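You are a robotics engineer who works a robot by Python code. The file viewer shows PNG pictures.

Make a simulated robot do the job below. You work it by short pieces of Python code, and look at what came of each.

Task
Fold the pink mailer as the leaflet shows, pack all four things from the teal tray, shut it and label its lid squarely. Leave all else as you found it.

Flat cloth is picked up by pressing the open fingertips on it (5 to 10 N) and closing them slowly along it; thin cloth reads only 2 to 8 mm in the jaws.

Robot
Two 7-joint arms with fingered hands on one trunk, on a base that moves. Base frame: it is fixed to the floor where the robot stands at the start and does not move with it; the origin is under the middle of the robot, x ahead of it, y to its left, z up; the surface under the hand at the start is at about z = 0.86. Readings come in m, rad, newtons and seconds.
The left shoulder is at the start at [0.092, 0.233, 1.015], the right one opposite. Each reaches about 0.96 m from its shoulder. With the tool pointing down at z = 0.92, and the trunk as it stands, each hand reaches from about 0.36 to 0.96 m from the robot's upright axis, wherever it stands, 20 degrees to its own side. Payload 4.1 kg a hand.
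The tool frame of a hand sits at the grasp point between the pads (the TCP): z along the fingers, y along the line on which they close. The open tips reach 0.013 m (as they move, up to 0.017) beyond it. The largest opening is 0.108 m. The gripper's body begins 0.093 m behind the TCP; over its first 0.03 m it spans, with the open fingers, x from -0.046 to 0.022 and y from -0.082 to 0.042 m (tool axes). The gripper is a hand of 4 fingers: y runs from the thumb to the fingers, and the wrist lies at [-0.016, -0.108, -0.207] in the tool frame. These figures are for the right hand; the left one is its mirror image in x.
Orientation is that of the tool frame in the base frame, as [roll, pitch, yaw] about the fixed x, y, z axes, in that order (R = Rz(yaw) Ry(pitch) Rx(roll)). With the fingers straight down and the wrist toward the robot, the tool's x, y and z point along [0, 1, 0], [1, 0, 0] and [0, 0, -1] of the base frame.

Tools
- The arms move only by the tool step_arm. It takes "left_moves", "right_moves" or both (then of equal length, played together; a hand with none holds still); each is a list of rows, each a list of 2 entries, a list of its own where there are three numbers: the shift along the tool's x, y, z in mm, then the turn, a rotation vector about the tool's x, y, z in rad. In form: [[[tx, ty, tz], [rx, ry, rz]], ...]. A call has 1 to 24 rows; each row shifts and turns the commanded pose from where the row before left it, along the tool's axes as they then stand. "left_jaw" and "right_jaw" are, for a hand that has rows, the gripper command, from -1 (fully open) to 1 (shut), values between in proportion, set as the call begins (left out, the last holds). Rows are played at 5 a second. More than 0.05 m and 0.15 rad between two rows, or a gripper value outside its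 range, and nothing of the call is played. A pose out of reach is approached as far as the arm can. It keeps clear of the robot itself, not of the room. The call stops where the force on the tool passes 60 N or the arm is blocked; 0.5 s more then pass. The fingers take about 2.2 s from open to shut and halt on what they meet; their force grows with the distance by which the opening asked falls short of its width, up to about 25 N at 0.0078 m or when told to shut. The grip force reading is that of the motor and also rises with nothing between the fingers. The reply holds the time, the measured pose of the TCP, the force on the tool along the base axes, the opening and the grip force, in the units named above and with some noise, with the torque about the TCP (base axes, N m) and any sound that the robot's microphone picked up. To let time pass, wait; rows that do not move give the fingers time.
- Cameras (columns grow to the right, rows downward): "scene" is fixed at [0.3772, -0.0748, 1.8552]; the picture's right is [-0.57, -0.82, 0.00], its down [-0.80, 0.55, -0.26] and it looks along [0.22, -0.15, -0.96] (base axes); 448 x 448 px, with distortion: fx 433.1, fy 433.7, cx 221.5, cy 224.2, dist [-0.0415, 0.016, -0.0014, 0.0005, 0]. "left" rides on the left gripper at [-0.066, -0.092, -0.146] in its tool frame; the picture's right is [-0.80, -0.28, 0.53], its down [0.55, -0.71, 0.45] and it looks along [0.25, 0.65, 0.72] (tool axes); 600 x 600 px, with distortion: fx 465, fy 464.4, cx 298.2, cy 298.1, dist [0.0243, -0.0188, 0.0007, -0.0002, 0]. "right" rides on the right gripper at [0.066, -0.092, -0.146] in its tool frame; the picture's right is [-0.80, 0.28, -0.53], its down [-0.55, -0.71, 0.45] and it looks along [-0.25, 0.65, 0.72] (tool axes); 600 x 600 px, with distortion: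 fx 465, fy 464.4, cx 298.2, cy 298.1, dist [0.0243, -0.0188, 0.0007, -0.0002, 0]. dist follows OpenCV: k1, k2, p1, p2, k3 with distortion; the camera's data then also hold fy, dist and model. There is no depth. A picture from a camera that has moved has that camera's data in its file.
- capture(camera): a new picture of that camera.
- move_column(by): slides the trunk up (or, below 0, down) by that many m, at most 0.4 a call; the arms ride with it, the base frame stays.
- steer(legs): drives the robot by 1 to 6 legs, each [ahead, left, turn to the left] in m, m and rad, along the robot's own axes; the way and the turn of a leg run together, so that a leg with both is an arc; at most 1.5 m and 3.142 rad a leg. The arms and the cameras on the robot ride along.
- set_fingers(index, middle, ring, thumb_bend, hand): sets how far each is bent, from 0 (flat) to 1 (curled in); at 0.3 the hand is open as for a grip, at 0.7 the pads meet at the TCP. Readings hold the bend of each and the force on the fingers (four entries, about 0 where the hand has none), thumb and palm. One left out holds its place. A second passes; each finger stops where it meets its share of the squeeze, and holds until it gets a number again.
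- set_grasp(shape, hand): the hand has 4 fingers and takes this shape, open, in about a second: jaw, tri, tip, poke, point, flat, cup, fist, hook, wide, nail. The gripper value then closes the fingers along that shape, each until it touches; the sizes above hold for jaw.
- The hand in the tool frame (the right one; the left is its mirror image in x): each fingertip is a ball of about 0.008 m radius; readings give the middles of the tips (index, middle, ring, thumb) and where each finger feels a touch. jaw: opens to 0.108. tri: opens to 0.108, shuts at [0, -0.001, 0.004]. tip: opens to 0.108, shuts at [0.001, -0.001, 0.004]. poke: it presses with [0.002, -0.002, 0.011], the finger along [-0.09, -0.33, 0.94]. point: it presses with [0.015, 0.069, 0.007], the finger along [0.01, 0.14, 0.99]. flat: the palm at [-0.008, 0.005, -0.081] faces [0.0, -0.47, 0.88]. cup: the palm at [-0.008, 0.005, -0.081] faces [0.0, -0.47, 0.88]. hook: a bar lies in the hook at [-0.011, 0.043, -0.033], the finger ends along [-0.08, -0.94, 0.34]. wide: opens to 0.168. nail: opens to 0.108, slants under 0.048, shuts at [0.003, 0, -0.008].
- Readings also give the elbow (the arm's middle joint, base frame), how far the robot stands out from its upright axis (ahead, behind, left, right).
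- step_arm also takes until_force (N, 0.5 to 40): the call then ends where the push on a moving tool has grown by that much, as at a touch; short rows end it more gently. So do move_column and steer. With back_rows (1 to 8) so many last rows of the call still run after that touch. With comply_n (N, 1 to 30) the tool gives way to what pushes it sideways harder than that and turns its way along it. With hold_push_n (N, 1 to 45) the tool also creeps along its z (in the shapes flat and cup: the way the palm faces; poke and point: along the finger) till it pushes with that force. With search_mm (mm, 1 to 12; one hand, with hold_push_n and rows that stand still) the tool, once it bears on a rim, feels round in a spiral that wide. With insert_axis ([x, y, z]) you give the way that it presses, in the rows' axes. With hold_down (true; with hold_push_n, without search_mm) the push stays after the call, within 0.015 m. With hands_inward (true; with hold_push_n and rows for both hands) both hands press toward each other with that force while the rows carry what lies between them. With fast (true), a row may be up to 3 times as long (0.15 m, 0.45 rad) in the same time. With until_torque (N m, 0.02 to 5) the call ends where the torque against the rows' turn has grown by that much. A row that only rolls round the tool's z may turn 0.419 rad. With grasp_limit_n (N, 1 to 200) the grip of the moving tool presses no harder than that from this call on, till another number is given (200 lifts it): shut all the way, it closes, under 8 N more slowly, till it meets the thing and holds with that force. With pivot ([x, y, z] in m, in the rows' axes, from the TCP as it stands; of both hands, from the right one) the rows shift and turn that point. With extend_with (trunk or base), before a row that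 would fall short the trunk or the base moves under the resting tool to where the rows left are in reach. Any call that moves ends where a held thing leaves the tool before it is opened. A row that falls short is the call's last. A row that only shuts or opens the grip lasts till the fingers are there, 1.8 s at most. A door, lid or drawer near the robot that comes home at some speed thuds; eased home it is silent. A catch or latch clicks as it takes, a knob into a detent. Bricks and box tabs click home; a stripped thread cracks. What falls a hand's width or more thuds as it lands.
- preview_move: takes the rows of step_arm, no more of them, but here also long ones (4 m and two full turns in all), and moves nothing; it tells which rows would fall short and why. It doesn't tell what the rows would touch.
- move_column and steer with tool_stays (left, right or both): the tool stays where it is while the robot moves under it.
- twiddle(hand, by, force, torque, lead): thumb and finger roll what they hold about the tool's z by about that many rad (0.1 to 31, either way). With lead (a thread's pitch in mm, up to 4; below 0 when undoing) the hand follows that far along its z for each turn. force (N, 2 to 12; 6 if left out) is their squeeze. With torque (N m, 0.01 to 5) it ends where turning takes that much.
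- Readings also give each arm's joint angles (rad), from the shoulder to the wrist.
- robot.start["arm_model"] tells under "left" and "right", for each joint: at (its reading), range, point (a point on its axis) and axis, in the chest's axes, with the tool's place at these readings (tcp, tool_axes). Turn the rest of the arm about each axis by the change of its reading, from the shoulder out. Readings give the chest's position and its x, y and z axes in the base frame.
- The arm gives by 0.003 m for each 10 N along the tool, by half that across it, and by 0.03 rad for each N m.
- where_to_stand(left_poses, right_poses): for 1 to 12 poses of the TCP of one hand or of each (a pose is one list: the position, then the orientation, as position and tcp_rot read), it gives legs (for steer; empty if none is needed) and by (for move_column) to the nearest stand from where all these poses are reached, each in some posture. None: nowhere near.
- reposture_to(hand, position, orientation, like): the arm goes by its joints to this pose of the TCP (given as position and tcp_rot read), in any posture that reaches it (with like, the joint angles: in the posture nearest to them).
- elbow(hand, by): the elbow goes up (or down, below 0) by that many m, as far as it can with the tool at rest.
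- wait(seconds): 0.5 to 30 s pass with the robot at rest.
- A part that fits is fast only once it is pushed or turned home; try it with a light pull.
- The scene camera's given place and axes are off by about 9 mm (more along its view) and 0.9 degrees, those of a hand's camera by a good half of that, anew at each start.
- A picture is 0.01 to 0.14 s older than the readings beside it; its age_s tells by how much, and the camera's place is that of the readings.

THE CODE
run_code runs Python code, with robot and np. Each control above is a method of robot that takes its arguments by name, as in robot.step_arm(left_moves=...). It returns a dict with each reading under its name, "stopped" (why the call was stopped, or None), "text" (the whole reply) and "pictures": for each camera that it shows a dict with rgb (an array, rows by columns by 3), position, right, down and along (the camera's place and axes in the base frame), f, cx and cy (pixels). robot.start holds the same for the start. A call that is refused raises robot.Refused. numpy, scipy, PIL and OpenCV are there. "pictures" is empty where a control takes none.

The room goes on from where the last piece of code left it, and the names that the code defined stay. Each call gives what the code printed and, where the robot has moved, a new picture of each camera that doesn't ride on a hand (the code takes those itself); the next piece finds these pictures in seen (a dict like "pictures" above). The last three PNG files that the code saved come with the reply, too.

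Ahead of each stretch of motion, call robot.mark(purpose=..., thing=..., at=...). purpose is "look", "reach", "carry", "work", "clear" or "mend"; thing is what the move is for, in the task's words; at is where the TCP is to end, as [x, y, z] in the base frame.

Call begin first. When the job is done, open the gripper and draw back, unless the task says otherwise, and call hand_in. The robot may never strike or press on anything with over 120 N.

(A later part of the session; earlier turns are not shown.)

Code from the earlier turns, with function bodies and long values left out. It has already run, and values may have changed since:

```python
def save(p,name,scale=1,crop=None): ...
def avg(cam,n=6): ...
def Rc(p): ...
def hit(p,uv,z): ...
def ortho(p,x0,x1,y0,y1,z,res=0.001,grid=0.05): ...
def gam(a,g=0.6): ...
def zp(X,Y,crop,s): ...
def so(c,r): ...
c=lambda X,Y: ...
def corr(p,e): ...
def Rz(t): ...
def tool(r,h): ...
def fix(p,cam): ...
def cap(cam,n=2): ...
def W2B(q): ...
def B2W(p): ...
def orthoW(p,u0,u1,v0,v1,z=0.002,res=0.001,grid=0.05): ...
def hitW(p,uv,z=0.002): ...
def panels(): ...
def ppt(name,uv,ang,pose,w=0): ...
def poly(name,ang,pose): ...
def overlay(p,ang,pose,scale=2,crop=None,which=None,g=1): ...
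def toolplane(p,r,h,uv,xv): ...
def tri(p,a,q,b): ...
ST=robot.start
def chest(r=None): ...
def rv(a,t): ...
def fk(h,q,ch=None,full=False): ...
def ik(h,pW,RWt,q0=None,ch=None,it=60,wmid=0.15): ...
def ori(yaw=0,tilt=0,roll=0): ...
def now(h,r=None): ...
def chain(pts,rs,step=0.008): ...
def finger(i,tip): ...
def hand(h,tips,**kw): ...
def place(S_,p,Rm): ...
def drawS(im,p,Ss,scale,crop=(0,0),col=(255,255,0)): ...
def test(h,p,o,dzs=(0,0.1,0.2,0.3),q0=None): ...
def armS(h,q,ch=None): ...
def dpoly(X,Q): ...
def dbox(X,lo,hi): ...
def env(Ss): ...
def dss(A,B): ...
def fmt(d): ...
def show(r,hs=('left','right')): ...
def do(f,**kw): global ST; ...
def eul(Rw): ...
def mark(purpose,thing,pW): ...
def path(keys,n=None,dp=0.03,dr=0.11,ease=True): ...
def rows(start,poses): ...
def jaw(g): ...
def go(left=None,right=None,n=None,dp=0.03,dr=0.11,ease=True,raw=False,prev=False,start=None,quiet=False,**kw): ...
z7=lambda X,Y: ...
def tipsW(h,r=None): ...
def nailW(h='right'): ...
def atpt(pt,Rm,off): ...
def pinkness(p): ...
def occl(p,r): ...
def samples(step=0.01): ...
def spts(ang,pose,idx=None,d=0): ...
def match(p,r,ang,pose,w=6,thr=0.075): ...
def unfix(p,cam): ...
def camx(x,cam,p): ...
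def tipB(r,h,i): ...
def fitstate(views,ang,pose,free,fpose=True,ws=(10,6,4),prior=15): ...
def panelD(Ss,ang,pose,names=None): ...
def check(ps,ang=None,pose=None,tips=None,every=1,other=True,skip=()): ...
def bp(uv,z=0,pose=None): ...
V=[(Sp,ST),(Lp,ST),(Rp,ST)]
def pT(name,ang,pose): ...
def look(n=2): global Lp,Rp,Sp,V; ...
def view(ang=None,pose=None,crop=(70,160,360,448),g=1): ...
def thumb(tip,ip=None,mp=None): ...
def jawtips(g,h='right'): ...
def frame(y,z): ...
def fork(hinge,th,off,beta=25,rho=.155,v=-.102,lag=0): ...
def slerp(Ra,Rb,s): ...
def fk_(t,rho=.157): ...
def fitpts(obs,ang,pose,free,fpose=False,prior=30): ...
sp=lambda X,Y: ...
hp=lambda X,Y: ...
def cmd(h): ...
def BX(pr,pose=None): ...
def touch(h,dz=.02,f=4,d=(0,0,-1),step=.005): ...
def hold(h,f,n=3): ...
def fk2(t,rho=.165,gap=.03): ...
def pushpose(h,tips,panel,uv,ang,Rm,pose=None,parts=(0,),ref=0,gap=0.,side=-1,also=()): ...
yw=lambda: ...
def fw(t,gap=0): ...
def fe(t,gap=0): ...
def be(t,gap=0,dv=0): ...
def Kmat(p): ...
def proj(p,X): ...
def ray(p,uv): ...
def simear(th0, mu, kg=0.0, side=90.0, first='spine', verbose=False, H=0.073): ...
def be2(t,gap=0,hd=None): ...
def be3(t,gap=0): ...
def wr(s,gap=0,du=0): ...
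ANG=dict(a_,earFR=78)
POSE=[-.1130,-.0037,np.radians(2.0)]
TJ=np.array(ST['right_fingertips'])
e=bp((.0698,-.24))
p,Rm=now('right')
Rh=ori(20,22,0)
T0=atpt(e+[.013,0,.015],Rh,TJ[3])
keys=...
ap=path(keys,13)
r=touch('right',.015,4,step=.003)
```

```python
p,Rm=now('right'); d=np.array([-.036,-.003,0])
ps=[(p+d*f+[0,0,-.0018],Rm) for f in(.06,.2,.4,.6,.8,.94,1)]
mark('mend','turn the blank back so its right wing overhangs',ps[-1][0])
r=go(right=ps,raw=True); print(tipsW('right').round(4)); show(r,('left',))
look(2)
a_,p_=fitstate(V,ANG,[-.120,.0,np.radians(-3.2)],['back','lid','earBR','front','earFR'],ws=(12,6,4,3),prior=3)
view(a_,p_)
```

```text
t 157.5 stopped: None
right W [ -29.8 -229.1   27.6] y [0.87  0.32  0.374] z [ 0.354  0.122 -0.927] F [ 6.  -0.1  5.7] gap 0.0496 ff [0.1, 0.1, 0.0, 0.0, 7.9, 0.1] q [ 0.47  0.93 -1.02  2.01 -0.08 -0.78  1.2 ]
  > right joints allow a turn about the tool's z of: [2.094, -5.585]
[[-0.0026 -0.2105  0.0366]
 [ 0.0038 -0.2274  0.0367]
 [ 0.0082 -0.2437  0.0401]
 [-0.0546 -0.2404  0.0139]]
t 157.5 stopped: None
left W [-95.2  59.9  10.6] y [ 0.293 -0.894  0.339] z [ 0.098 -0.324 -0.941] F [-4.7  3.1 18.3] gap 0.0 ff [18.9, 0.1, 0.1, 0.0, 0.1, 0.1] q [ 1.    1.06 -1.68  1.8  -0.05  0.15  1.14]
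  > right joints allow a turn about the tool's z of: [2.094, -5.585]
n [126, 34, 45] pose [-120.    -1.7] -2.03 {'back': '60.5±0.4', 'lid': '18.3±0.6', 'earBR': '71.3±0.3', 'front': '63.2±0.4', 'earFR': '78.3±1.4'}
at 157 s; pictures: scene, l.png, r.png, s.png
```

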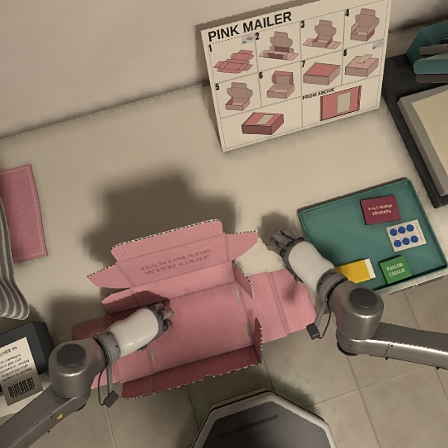

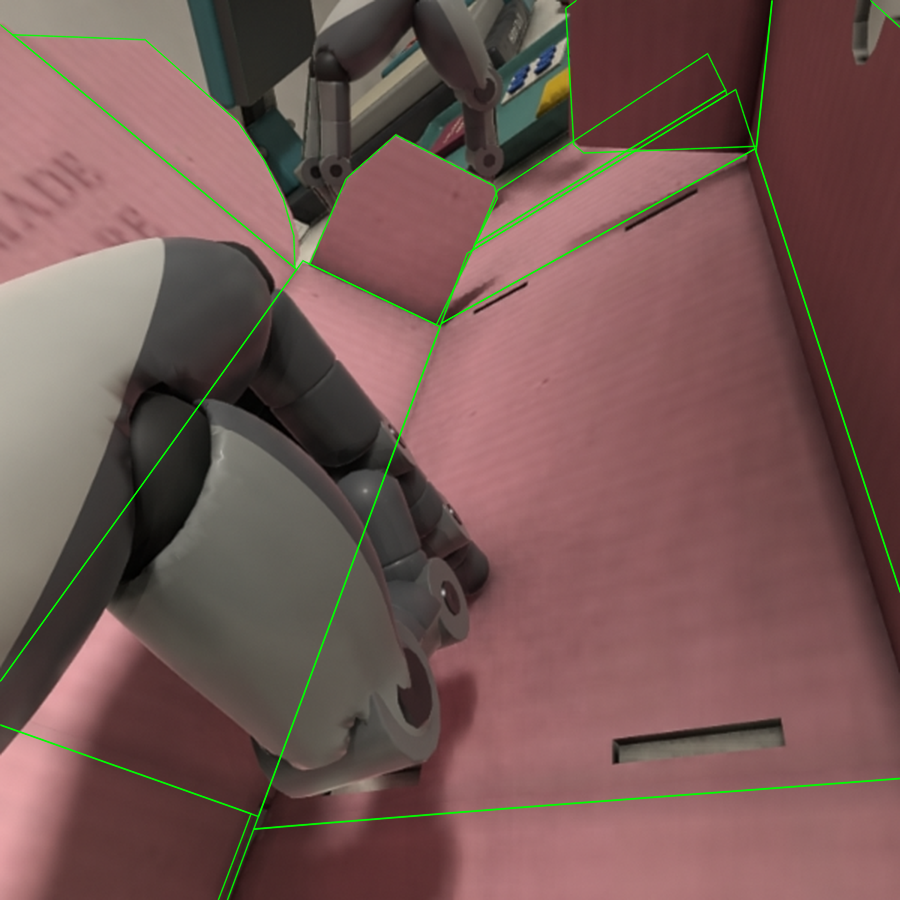

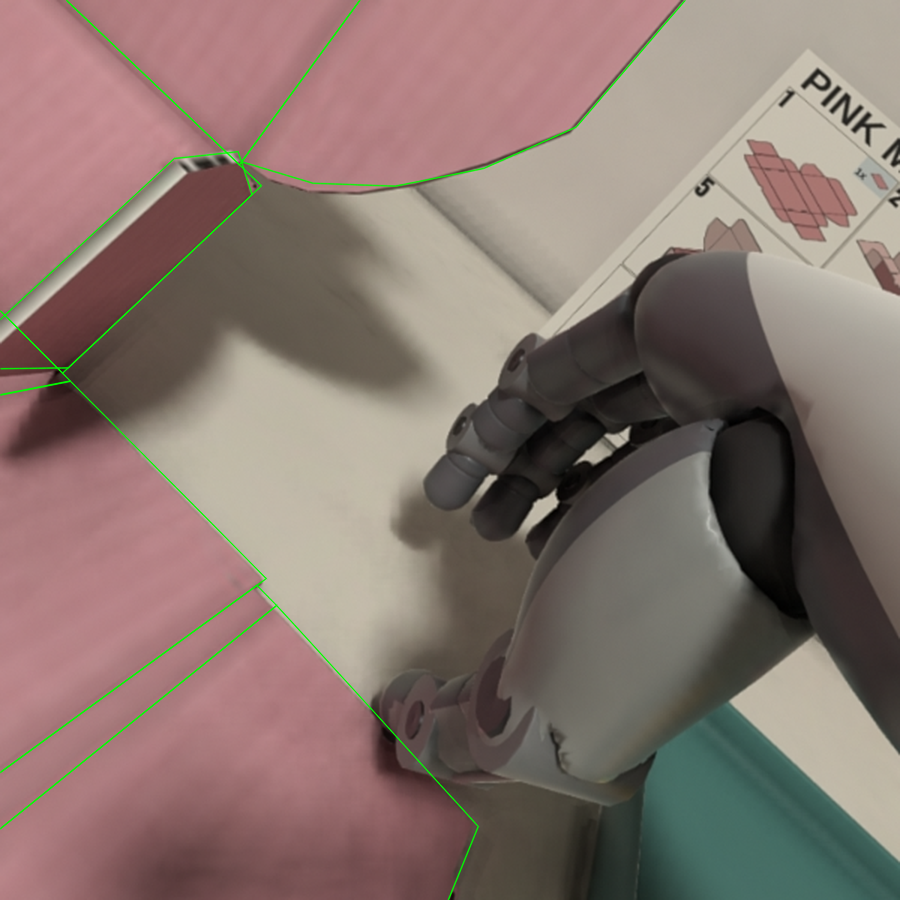

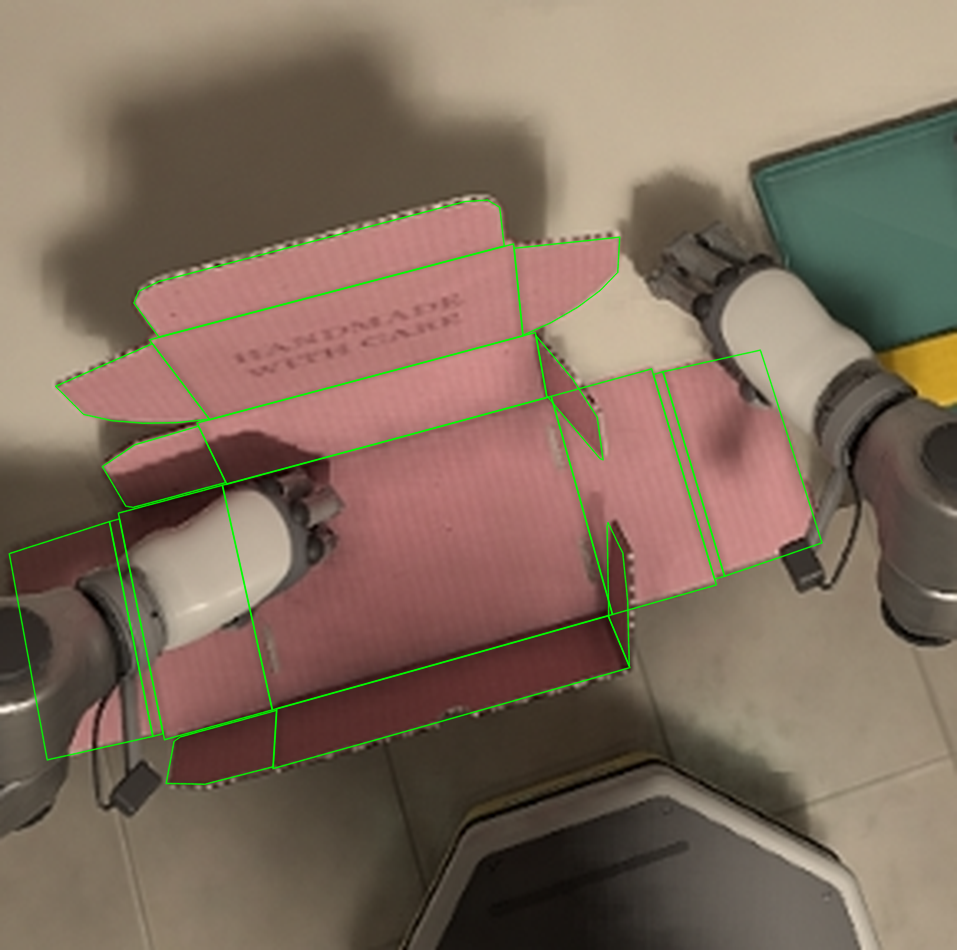

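```python
pc,Rm=cmd('right'); d=np.array([-.0065,-.0005,-.0008])
r=go(right=[(pc+d*f,Rm) for f in(.5,1)],raw=True,start={'right':(pc,Rm)}); print(tipsW('right').round(4))
look(2)
a_,p_=fitstate(V,ANG,[-.1205,-.001,np.radians(-3.0)],['back','lid','earBR','front','earFR'],ws=(8,6,4,3),prior=3)
ANG=dict(a_); POSE=p_; ANGn=dict(ANG)
print('front edge',bp((-.0692,-.255)))
W0=wr(0,.007); print(W0[0], W0[0]+W0[1]@TJ[3])
p,Rm=cmd('right')
zt=W0[1][:,2].copy(); zt[2]=0; zt/=np.linalg.norm(zt)
keys=[(p,Rm),(p+[.001,0,.02],Rm),atpt([-.12,-.25,.034],ori(25,36,0),TJ[3]),atpt([-.215,-.265,.024],ori(30,58,0),TJ[3]),(W0[0]-zt*.036+[0,0,.008],W0[1]),(W0[0]-zt*.018,W0[1]),W0]
ap=path(keys,16)
check({'right':ap},ANG,POSE,tips={'right':TJ})
```

```text
t 158.4 stopped: None
right W [ -37.5 -230.6   27.2] y [0.87  0.318 0.377] z [ 0.357  0.121 -0.926] F [6.6 0.6 9.1] gap 0.0496 ff [0.0, 0.0, 0.1, 0.0, 10.9, 0.0] q [ 0.46  0.94 -1.01  2.02 -0.08 -0.79  1.2 ]
  > right joints allow a turn about the tool's z of: [2.094, -5.585]
[[-0.0103 -0.212   0.0362]
 [-0.0039 -0.229   0.0364]
 [ 0.0005 -0.2453  0.0398]
 [-0.0622 -0.2419  0.0134]]
n [134, 30, 45] pose [-120.1   -2.6] -3.12 {'back': '60.4±0.4', 'lid': '18.7±0.6', 'earBR': '71.3±0.3', 'front': '62.4±0.4', 'earFR': '78.7±1.7'}
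front edge [-0.2031 -0.2535  0.    ]
[-0.1876 -0.2471  0.0116] [-0.1944 -0.254  -0.0195]
0  | L [-95  60  11] cloth 45 table -0 [idx:base -2] | R [ -37 -231   38] e0 m0.47 table 15 [thb:innerR 13] | LR 240
1  | L [-95  60  11] cloth 45 table -0 [idx:base -2] | R [ -38 -231   46] e0 m0.45 table 23 | LR 241
2  | L [-95  60  11] cloth 45 table -0 [idx:base -2] | R [ -46 -231   50] e0 m0.44 table 26 | LR 240
3  | L [-95  60  11] cloth 45 table -0 [idx:base -2] | R [ -63 -233   53] e0 m0.42 table 27 | LR 238
4  | L [-95  60  11] cloth 45 table -0 [idx:base -2] | R [ -85 -236   55] e0 m0.41 table 27 tray 49 | LR 239
5  | L [-95  60  11] cloth 45 table -0 [idx:base -2] | R [-106 -239   55] e0 m0.41 table 25 tray 45 | LR 241
6  | L [-95  60  11] cloth 45 table -0 [idx:base -2] | R [-130 -242   55] e0 m0.42 table 23 tray 40 | LR 246
7  | L [-95  60  11] cloth 45 table -0 [idx:base -2] | R [-155 -245   55] e0 m0.44 table 21 tray 40 | LR 255
8  | L [-95  60  11] cloth 45 table -0 [idx:base -2] | R [-179 -249   54] e0 m0.46 table 23 tray 46 | LR 266
9  | L [-95  60  11] cloth 45 table -0 [idx:base -2] | R [-197 -253   54] e0 m0.49 table 31 | LR 275
10  | L [-95  60  11] cloth 45 table -0 [idx:base -2] | R [-207 -258   50] e0 m0.54 table 35 | LR 284
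11  | L [-95  60  11] cloth 45 table -0 [idx:base -2] | R [-215 -263   35] e0 m0.62 table 35 tray 49 [thb:innerR 12] | LR 293
12  | L [-95  60  11] cloth 45 table -0 [idx:base -2] | R [-218 -266   21] e0 m0.59 table 37 tray 40 | LR 298
13  | L [-95  60  11] cloth 45 table -0 [idx:base -2] | R [-209 -260   13] e0 m0.58 table 28 tray 34 | LR 289
14  | L [-95  60  11] cloth 45 table -0 [idx:base -2] | R [-197 -253   12] e0 m0.57 table 16 tray 35 [thb:innerR 12] | LR 279
15  | L [-95  60  11] cloth 45 table -0 [idx:base -2] | R [-188 -247   12] e0 m0.57 table 6 tray 39 [thb:innerR 9] | LR 270
at 158 s; pictures: scene
```

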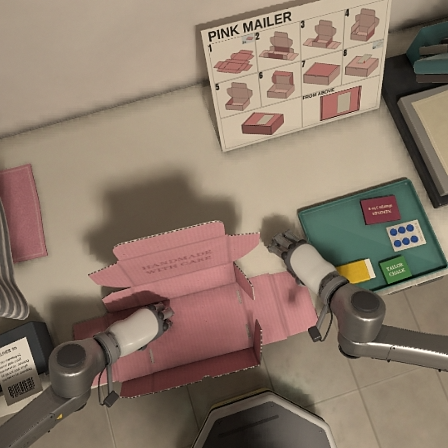

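```python
mark('reach','right side wall of the pink mailer',W0[0])
r=go(right=ap,raw=True,start={'right':cmd('right')}); print(tipsW('right').round(4))
look(1); view(ANG,POSE)
```

```text
t 162.1 stopped: None
right W [-188.5 -249.3   12.6] y [0.322 0.199 0.926] z [ 0.781  0.496 -0.379] F [-0.3 -0.2  0.6] gap 0.0509 ff [0.0, 0.0, 0.0, 0.0, 0.0, 0.1] q [-0.39  0.22 -0.15  1.77 -0.64  0.67  0.82]
  > right joints allow a turn about the tool's z of: [1.047, -3.665]
[[-0.1794 -0.2341  0.0418]
 [-0.1695 -0.2493  0.0419]
 [-0.1633 -0.2654  0.0431]
 [-0.1955 -0.2566 -0.0198]]
at 162 s; pictures: scene, l.png, r.png, s.png
```

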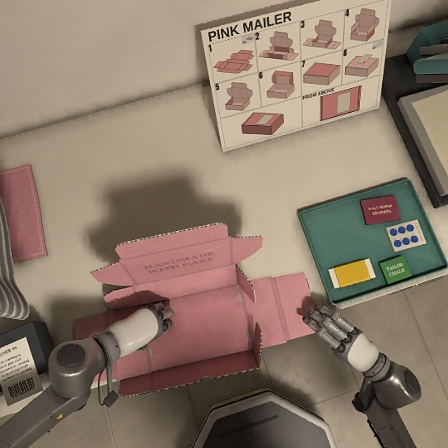

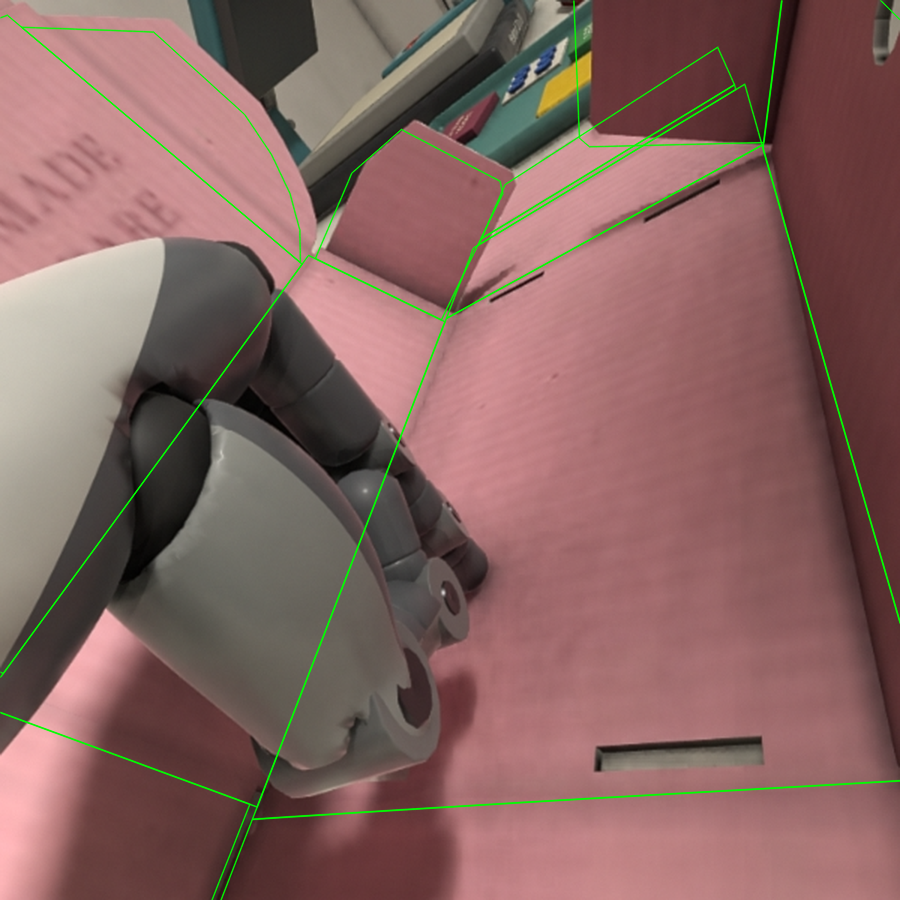

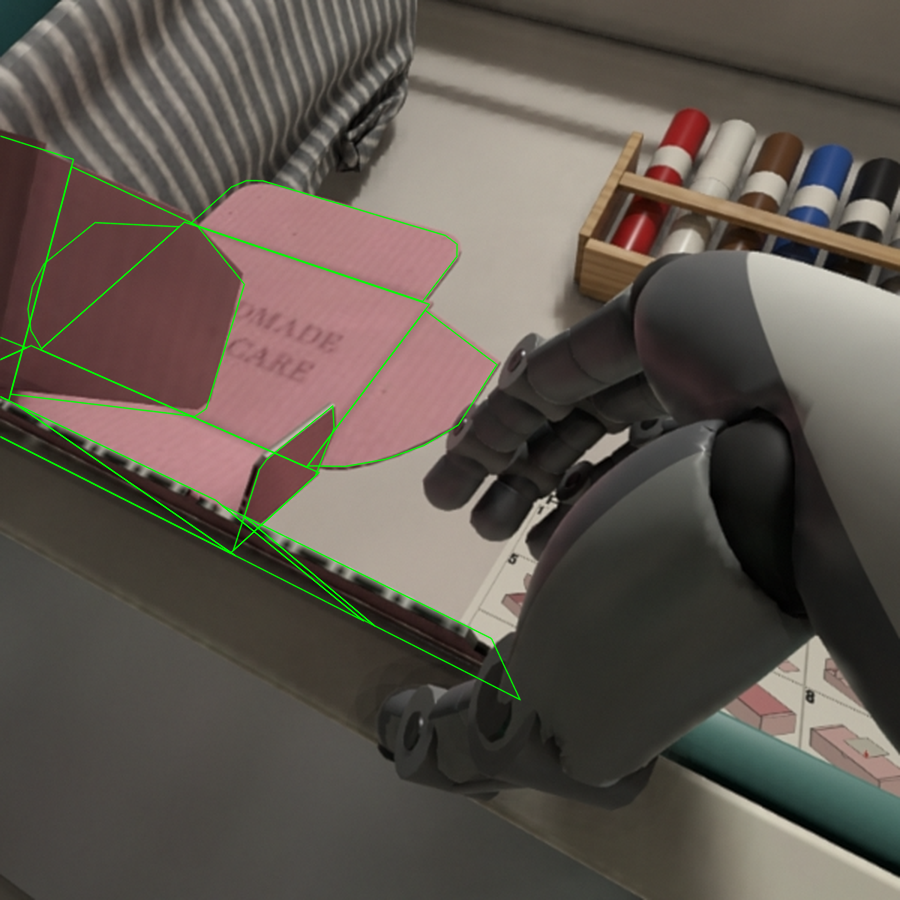

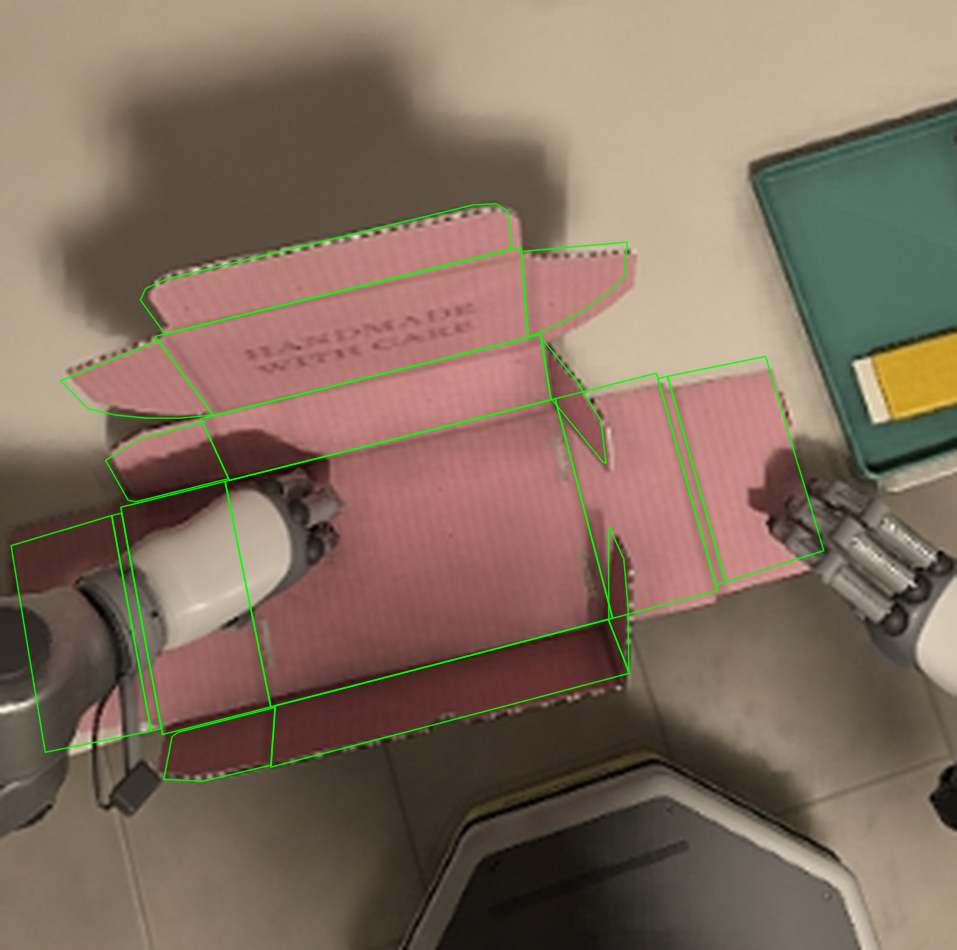

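```python
look(2)
a_,p_=fitstate(V,ANG,[-.121,-.001,np.radians(-4.8)],['back','lid','earBR','front','earFR'],ws=(8,6,4,3),prior=3)
ANG=dict(a_); POSE=p_; ANGn=dict(ANG); TJ=np.array(ST['right_fingertips'])
def wr(s,gap=0,du=0):
    A=dict(ANGn,sideR=s)
    return pushpose('right',TJ,'innerR',(np.interp(s,[0,8,40],[-.052,-.052,-.04])+du,-.253),A,ori(np.interp(s,[0,90],[32,60]),np.interp(s,[0,20,90],[68,68,55]),0),gap=gap,parts=(3,),ref=3)
ss=(0,3,8,16,26,37,48,59,69,78,85,89)
up=[wr(s) for s in ss]; print(now('right')[0])
check({'right':up},[dict(ANGn,sideR=s) for s in ss],POSE,tips={'right':TJ})
view(ANG,POSE)
```

```text
n [146, 36, 119] pose [-121.7   -2. ] -5.11 {'back': '60.4±0.5', 'lid': '18.9±0.6', 'earBR': '71.1±0.7', 'front': '62.6±0.4', 'earFR': '78.5±1.4'}
[-0.1885 -0.2493  0.0126]
0  | L [-95  60  10] cloth 45 table 0 [idx:base -2] | R [-189 -242   15] e0 m0.61 table 8 tray 45 [thb:innerR 2] | LR 265
1  | L [-95  60  10] cloth 45 table 0 [idx:base -2] | R [-189 -243   24] e0 m0.63 table 8 tray 50 [thb:innerR 2] | LR 265
2  | L [-95  60  10] cloth 45 table 0 [idx:base -2] | R [-190 -243   38] e0 m0.67 table 9 [thb:innerR 2] | LR 265
3  | L [-95  60  10] cloth 45 table 0 [idx:base -2] | R [-187 -240   59] e0 m0.65 table 21 [thb:innerR 1] | LR 264
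4  | L [-95  60  10] cloth 45 table 0 [idx:base -2] | R [-182 -232   84] e0 m0.59 table 45 [thb:innerR 2] | LR 258
5  | L [-95  60  10] cloth 45 table 0 [idx:base -2] | R [-177 -219  108] e0 m0.53  [thb:innerR 2] | LR 249
6  | L [-95  60  10] cloth 45 table 0 [idx:base -2] | R [-174 -202  128] e0 m0.48  [thb:innerR 2] | LR 235
7  | L [-95  60  10] cloth 45 table 0 [idx:base -2] | R [-172 -181  144] e0 m0.44  [thb:innerR 2] | LR 219
8  | L [-95  60  10] cloth 45 table 0 [idx:base -2] | R [-170 -160  156] e0 m0.42  [thb:innerR 2] | LR 202
9  | L [-95  60  10] cloth 45 table 0 [idx:base -2] | R [-169 -139  163] e0 m0.41  [thb:innerR 2] | LR 185
10  | L [-95  60  10] cloth 45 table 0 [idx:base -2] | R [-168 -122  166] e0 m0.41  [thb:innerR 2] | LR 171
11  | L [-95  60  10] cloth 45 table 0 [idx:base -2] | R [-167 -112  167] e0 m0.42  [thb:innerR 2] | LR 163
at 162 s; pictures: l.png, r.png, s.png
```

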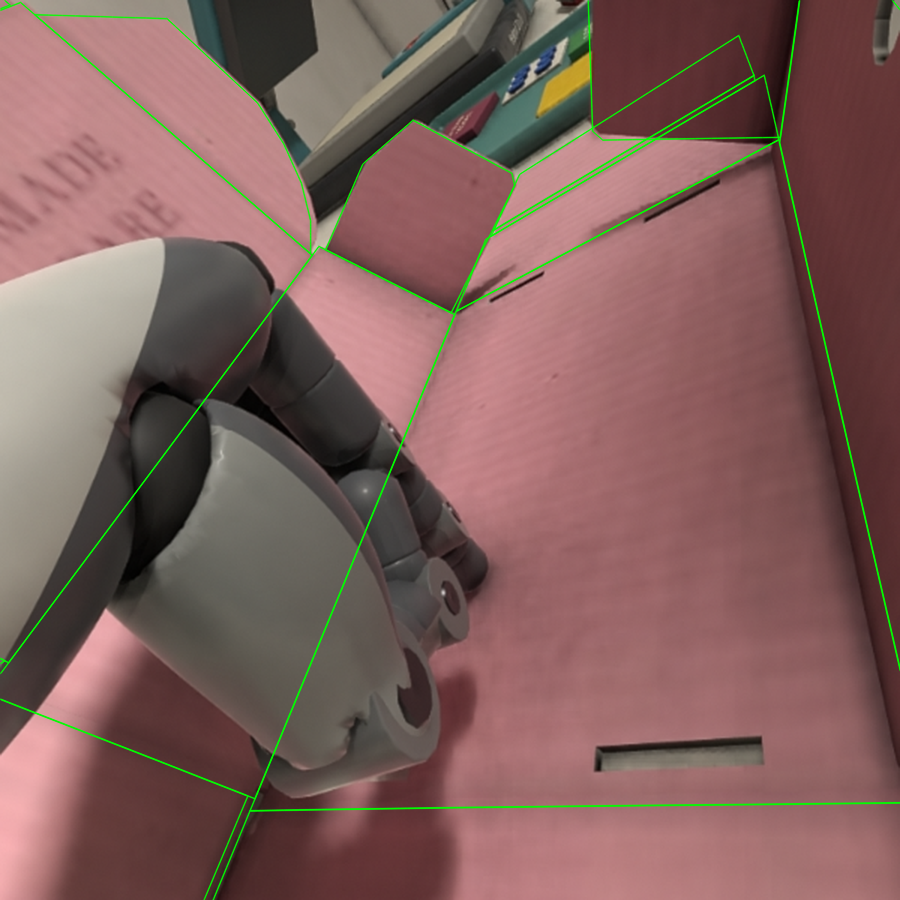

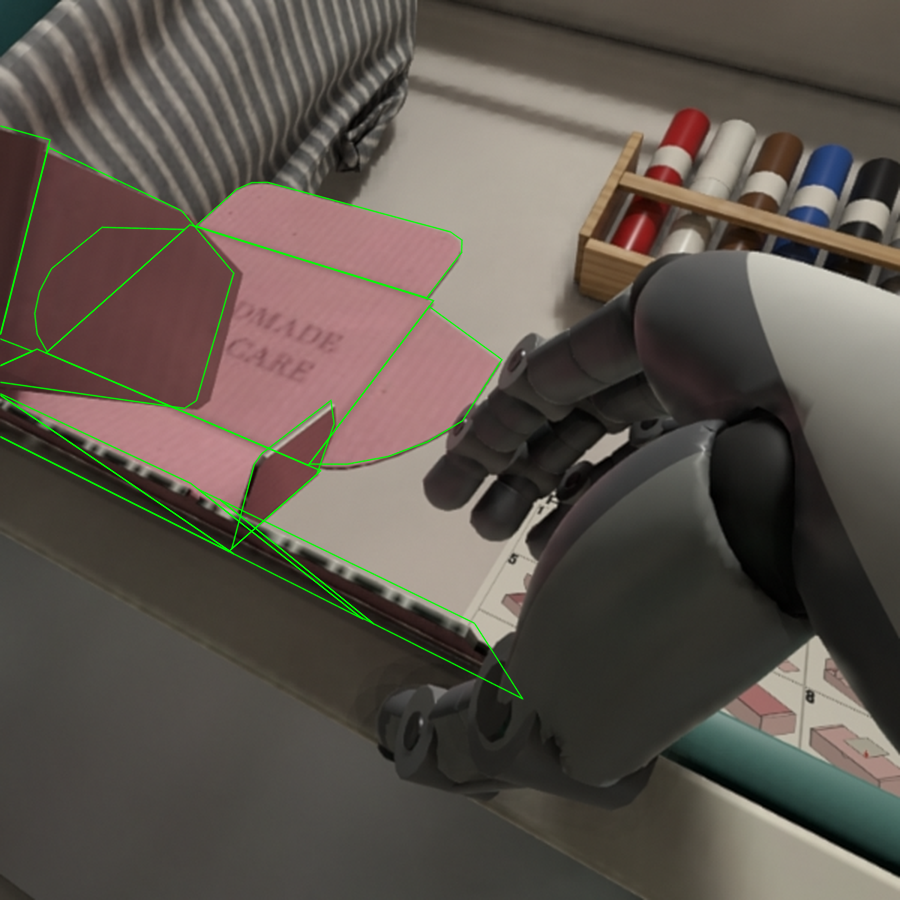

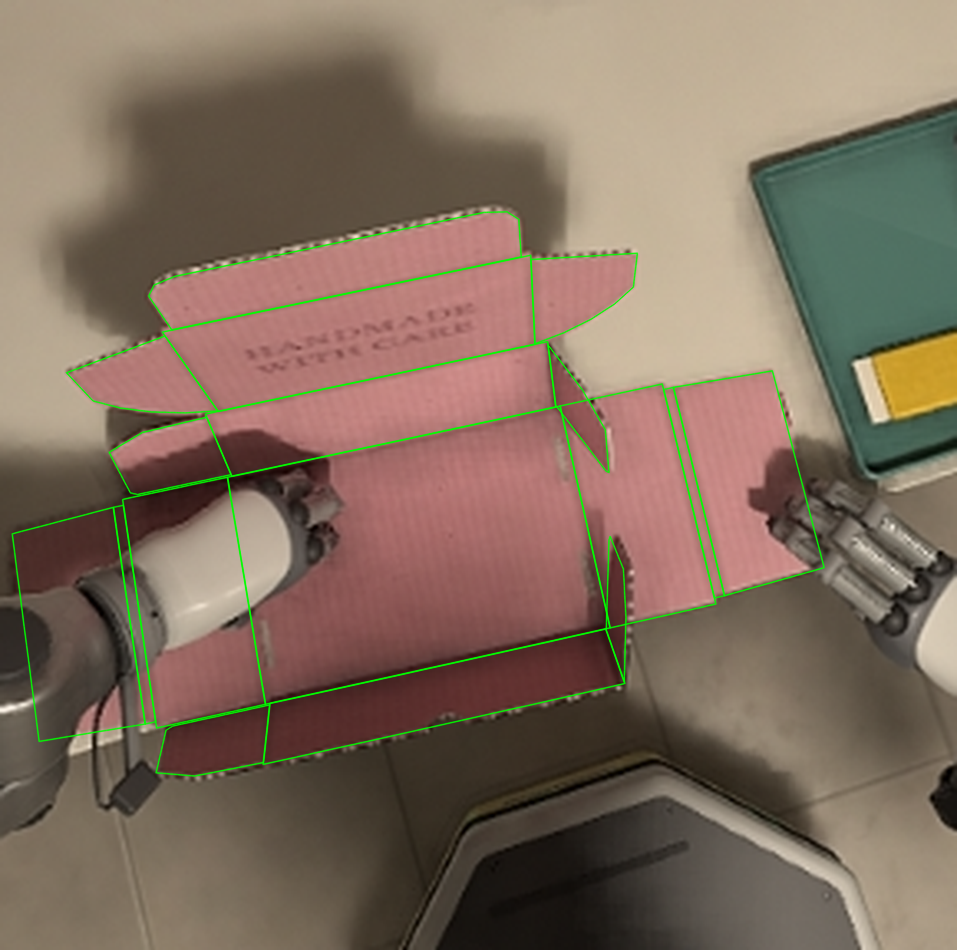

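```python
mark('work','raise the right side wall',up[-1][0])
r=go(right=up[:8],raw=True); show(r,('left',))
look(2); 
a_,p_=fitstate(V,dict(ANG,sideR=59),POSE,['back','lid','earBR','front','earFR','sideR','spineR'],ws=(8,6,4,3),prior=4)
view(a_,p_)
```

```text
t 164.2 stopped: None
right W [-170.2 -181.1  141.4] y [0.312 0.378 0.872] z [ 0.56   0.668 -0.49 ] F [ 0.5 -1.1 -0.5] gap 0.05 ff [0.1, 0.1, 0.1, 0.0, 0.8, 0.1] q [-0.13  0.7  -0.44  2.09 -0.65  0.27  1.23]
  > right joints allow a turn about the tool's z of: [1.571, -4.014]
t 164.2 stopped: None
left W [-94.8  59.6  10.5] y [ 0.292 -0.895  0.338] z [ 0.1   -0.323 -0.941] F [-2.9  1.6 17.7] gap 0.0 ff [17.2, 0.1, 0.0, 0.1, 0.0, 0.0] q [ 1.    1.06 -1.68  1.8  -0.05  0.16  1.13]
  > right joints allow a turn about the tool's z of: [1.571, -4.014]
n [141, 28, 47] pose [-120.4   -2. ] -4.85 {'back': '62.2±0.5', 'lid': '16.8±0.7', 'earBR': '71.4±1.9', 'front': '61.8±0.4', 'earFR': '78.3±1.6', 'sideR': '55.1±0.5', 'spineR': '5.8±1.2'}
at 164 s; pictures: scene, l.png, r.png, s.png
```

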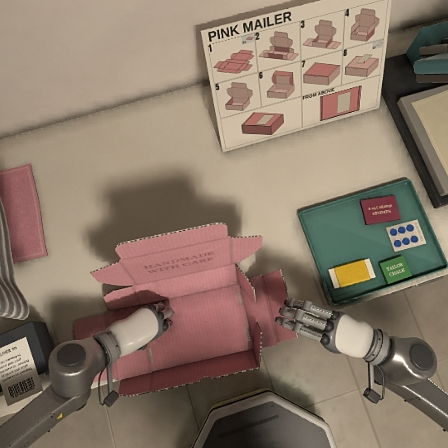

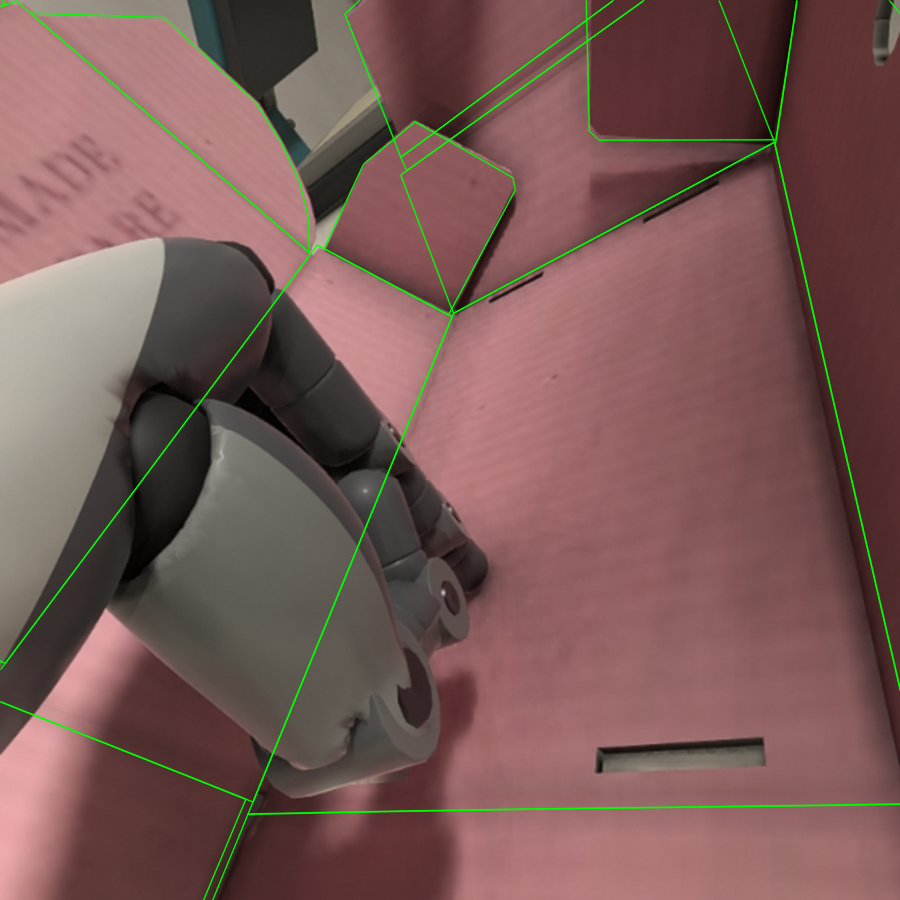

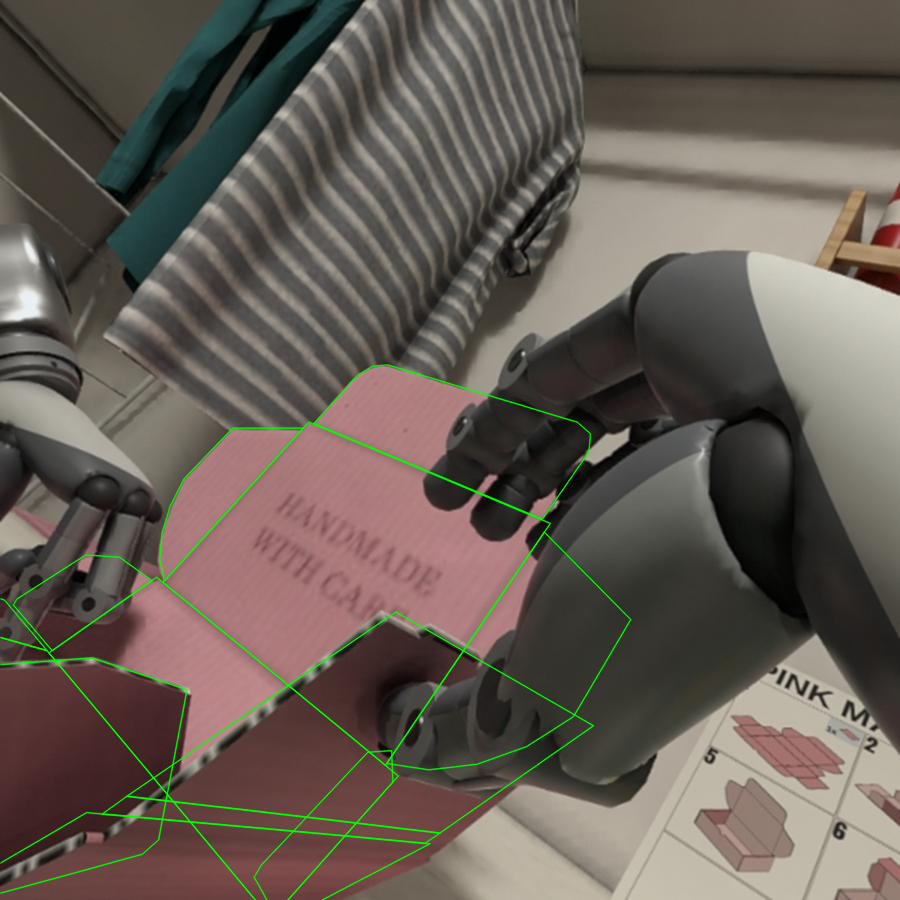

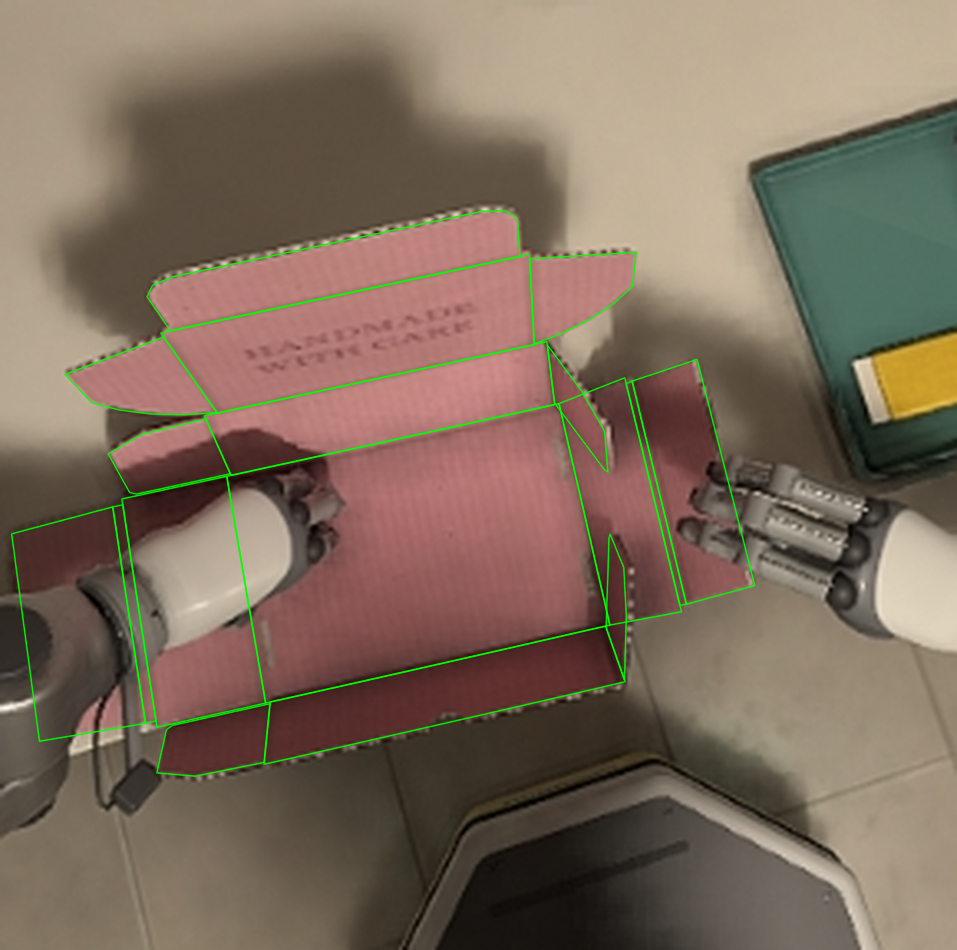

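```python
up2=[wr(s) for s in (66,75,84,90,93)]
r=go(right=up2,raw=True); show(r,('left',))
look(2); 
a_,p_=fitstate(V,dict(ANG,sideR=86,spineR=10,earBR=85,earFR=86,back=58,front=60),POSE,['back','lid','earBR','front','earFR','sideR','spineR'],ws=(12,8,6,4,3),prior=6)
view(a_,p_)
```

```text
t 165.7 stopped: None
right W [-167.6 -103.3  171.4] y [0.283 0.494 0.822] z [ 0.407  0.714 -0.57 ] F [ 0.8 -1.1 -0.3] gap 0.0486 ff [0.1, 0.0, 0.1, 0.1, 0.8, 0.0] q [ 0.21  0.87 -0.76  2.14 -0.65  0.08  1.41]
  > right joints allow a turn about the tool's z of: [1.396, -4.363]
t 165.7 stopped: None
left W [-94.8  59.6  10.5] y [ 0.292 -0.895  0.338] z [ 0.1   -0.323 -0.941] F [-3.8  1.8 17.8] gap 0.0 ff [17.2, 0.0, 0.0, 0.0, 0.1, 0.0] q [ 1.    1.06 -1.68  1.8  -0.05  0.15  1.13]
  > right joints allow a turn about the tool's z of: [1.396, -4.363]
n [168, 26, 30] pose [-121.3   -1.6] -5.05 {'back': '61.7±0.7', 'lid': '17.2±0.8', 'earBR': '80.6±0.8', 'front': '62.6±0.5', 'earFR': '93.6±3.0', 'sideR': '84.2±0.3', 'spineR': '10.7±0.7'}
at 166 s; pictures: scene, l.png, r.png, s.png
```

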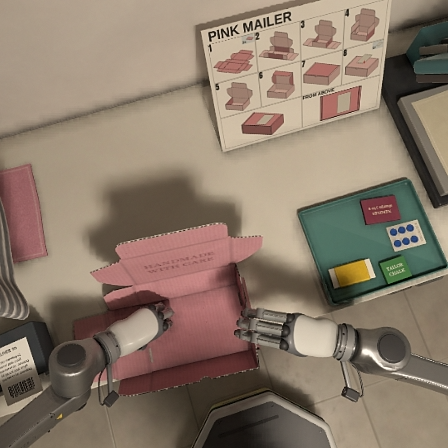

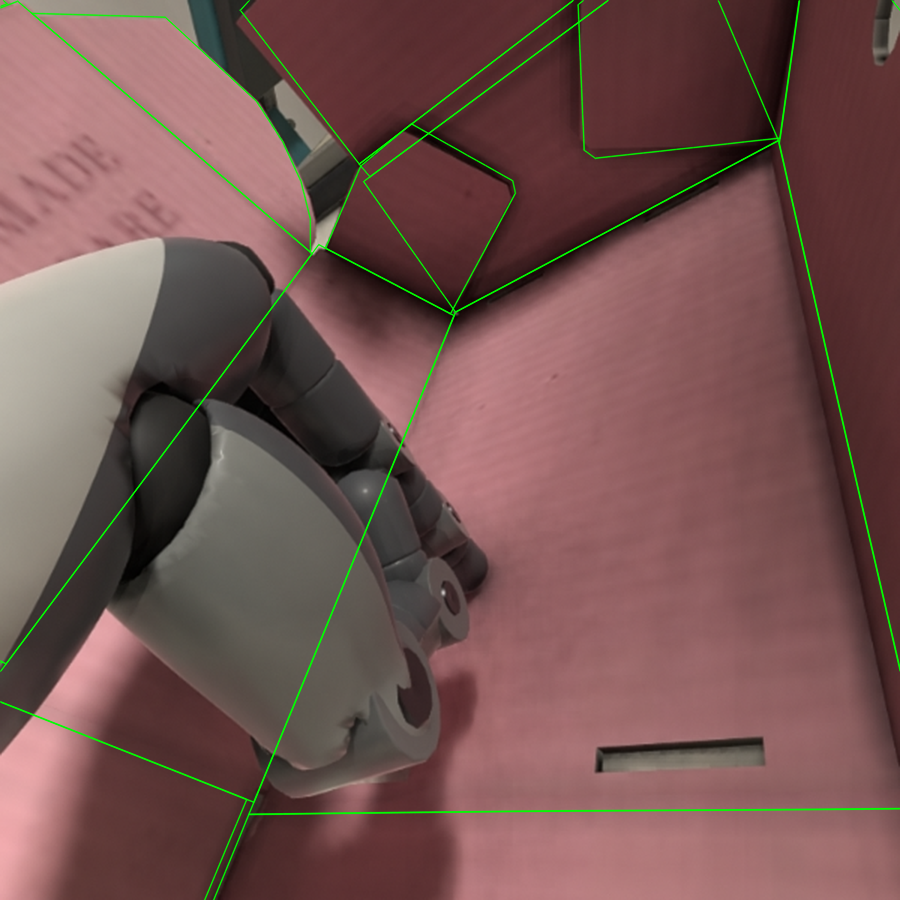

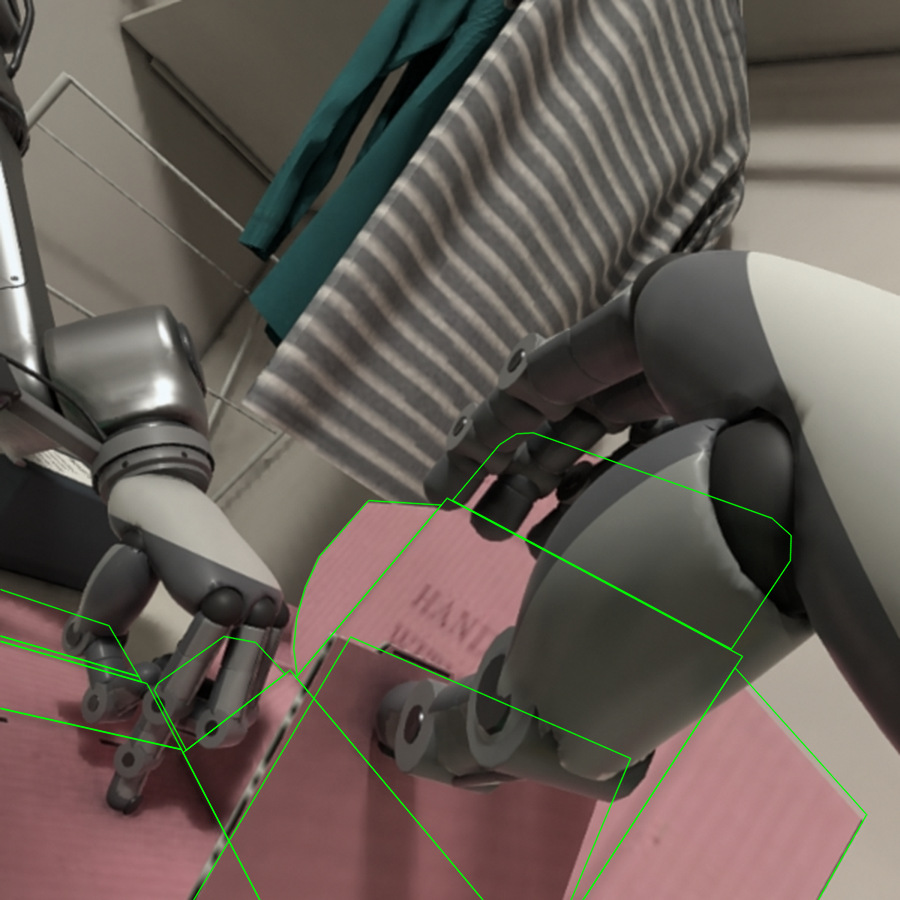

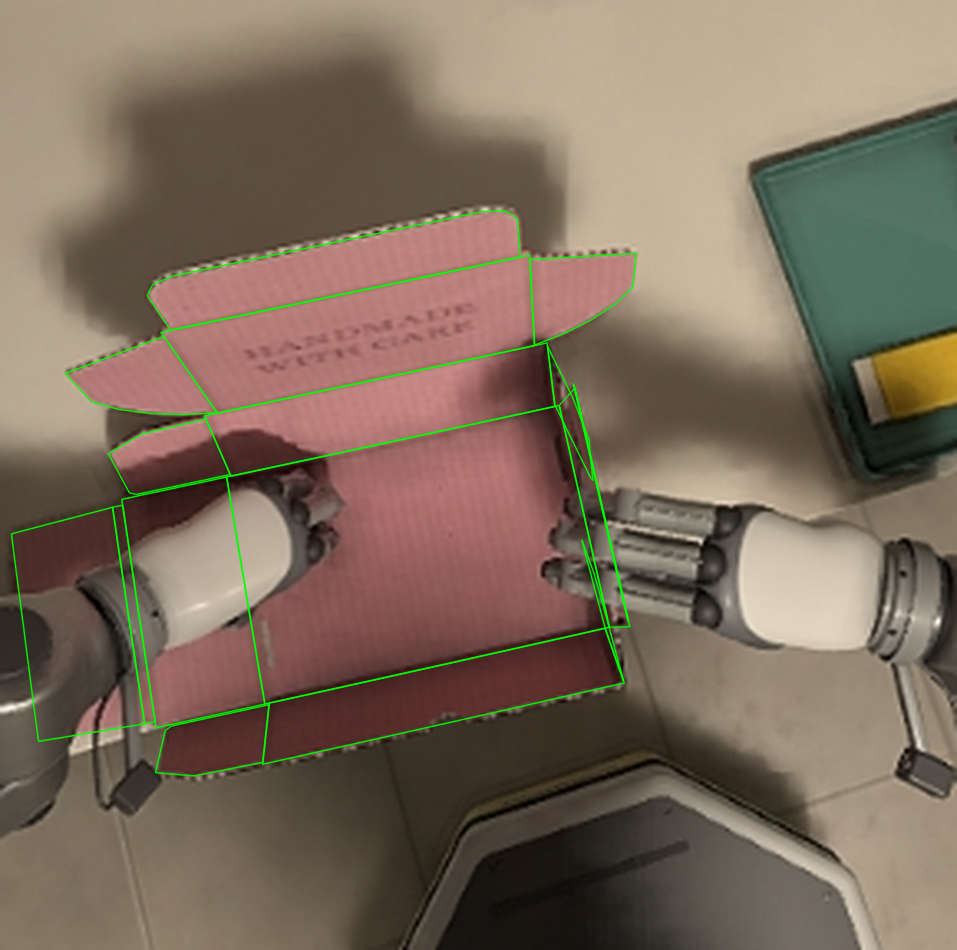

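```python
ANG=dict(a_); POSE=p_
def wr2(ph,s=92,gap=0,hd=None,tl=None):
    A=dict(ANG,sideR=s,spineR=ph)
    return pushpose('right',TJ,'innerR',(-.04,-.253),A,ori(hd or np.interp(ph,[0,45],[60,68]),tl or np.interp(ph,[10,45],[55,52]),0),gap=gap,parts=(3,),ref=3)
print(now('right')[0],wr2(12,84.2)[0])
ph=(8,16,24,30)
ps=[wr2(x_) for x_ in ph]
check({'right':ps},[dict(ANG,sideR=92,spineR=x_) for x_ in ph],POSE,tips={'right':TJ})
mark('work','start the fold of the right inner wall',ps[-1][0])
r=go(right=ps,raw=True); show(r,('left',))
look(2); 
a_,p_=fitstate(V,dict(ANG,sideR=92,spineR=30,earBR=100,earFR=100),POSE,['back','lid','earBR','front','earFR','sideR','spineR'],ws=(12,8,6,4,3),prior=8)
view(a_,p_)
```

```text
[-0.1676 -0.1033  0.1714] [-0.1667 -0.1091  0.1677]
0  | L [-95  60  11] cloth 47 table 1 [idx:base -1] | R [-165  -95  168] e0 m0.40  [thb:innerR 2] | LR 149
1  | L [-95  60  11] cloth 47 table 1 [idx:base -1] | R [-165  -86  167] e0 m0.42  [thb:innerR 2] | LR 141
2  | L [-95  60  11] cloth 47 table 1 [idx:base -1] | R [-164  -77  165] e0 m0.43  [thb:innerR 2] | LR 132
3  | L [-95  60  11] cloth 47 table 1 [idx:base -1] | R [-164  -70  163] e0 m0.44  [thb:innerR 2] | LR 125
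t 166.9 stopped: None
right W [-163.9  -69.9  160.5] y [0.251 0.54  0.803] z [ 0.338  0.729 -0.596] F [-0.7 -0.9  1. ] gap 0.0502 ff [0.0, 0.0, 0.0, 0.1, 1.8, 0.0] q [ 0.33  0.86 -0.87  2.09 -0.64  0.1   1.43]
  > right joints allow a turn about the tool's z of: [2.443, -4.538]
t 166.9 stopped: None
left W [-94.7  59.6  10.5] y [ 0.292 -0.895  0.338] z [ 0.1   -0.323 -0.941] F [-2.8  2.2 17.5] gap 0.0 ff [17.3, 0.1, 0.0, 0.1, 0.0, 0.0] q [ 1.    1.06 -1.68  1.8  -0.05  0.15  1.13]
  > right joints allow a turn about the tool's z of: [2.443, -4.538]
n [187, 21, 18] pose [-120.8   -2.1] -4.93 {'back': '63.0±0.7', 'lid': '16.9±0.9', 'earBR': '90.0±0.9', 'front': '62.8±0.7', 'earFR': '99.2±4.7', 'sideR': '93.5±0.3', 'spineR': '0.9±0.8'}
at 167 s; pictures: scene, l.png, r.png, s.png
```

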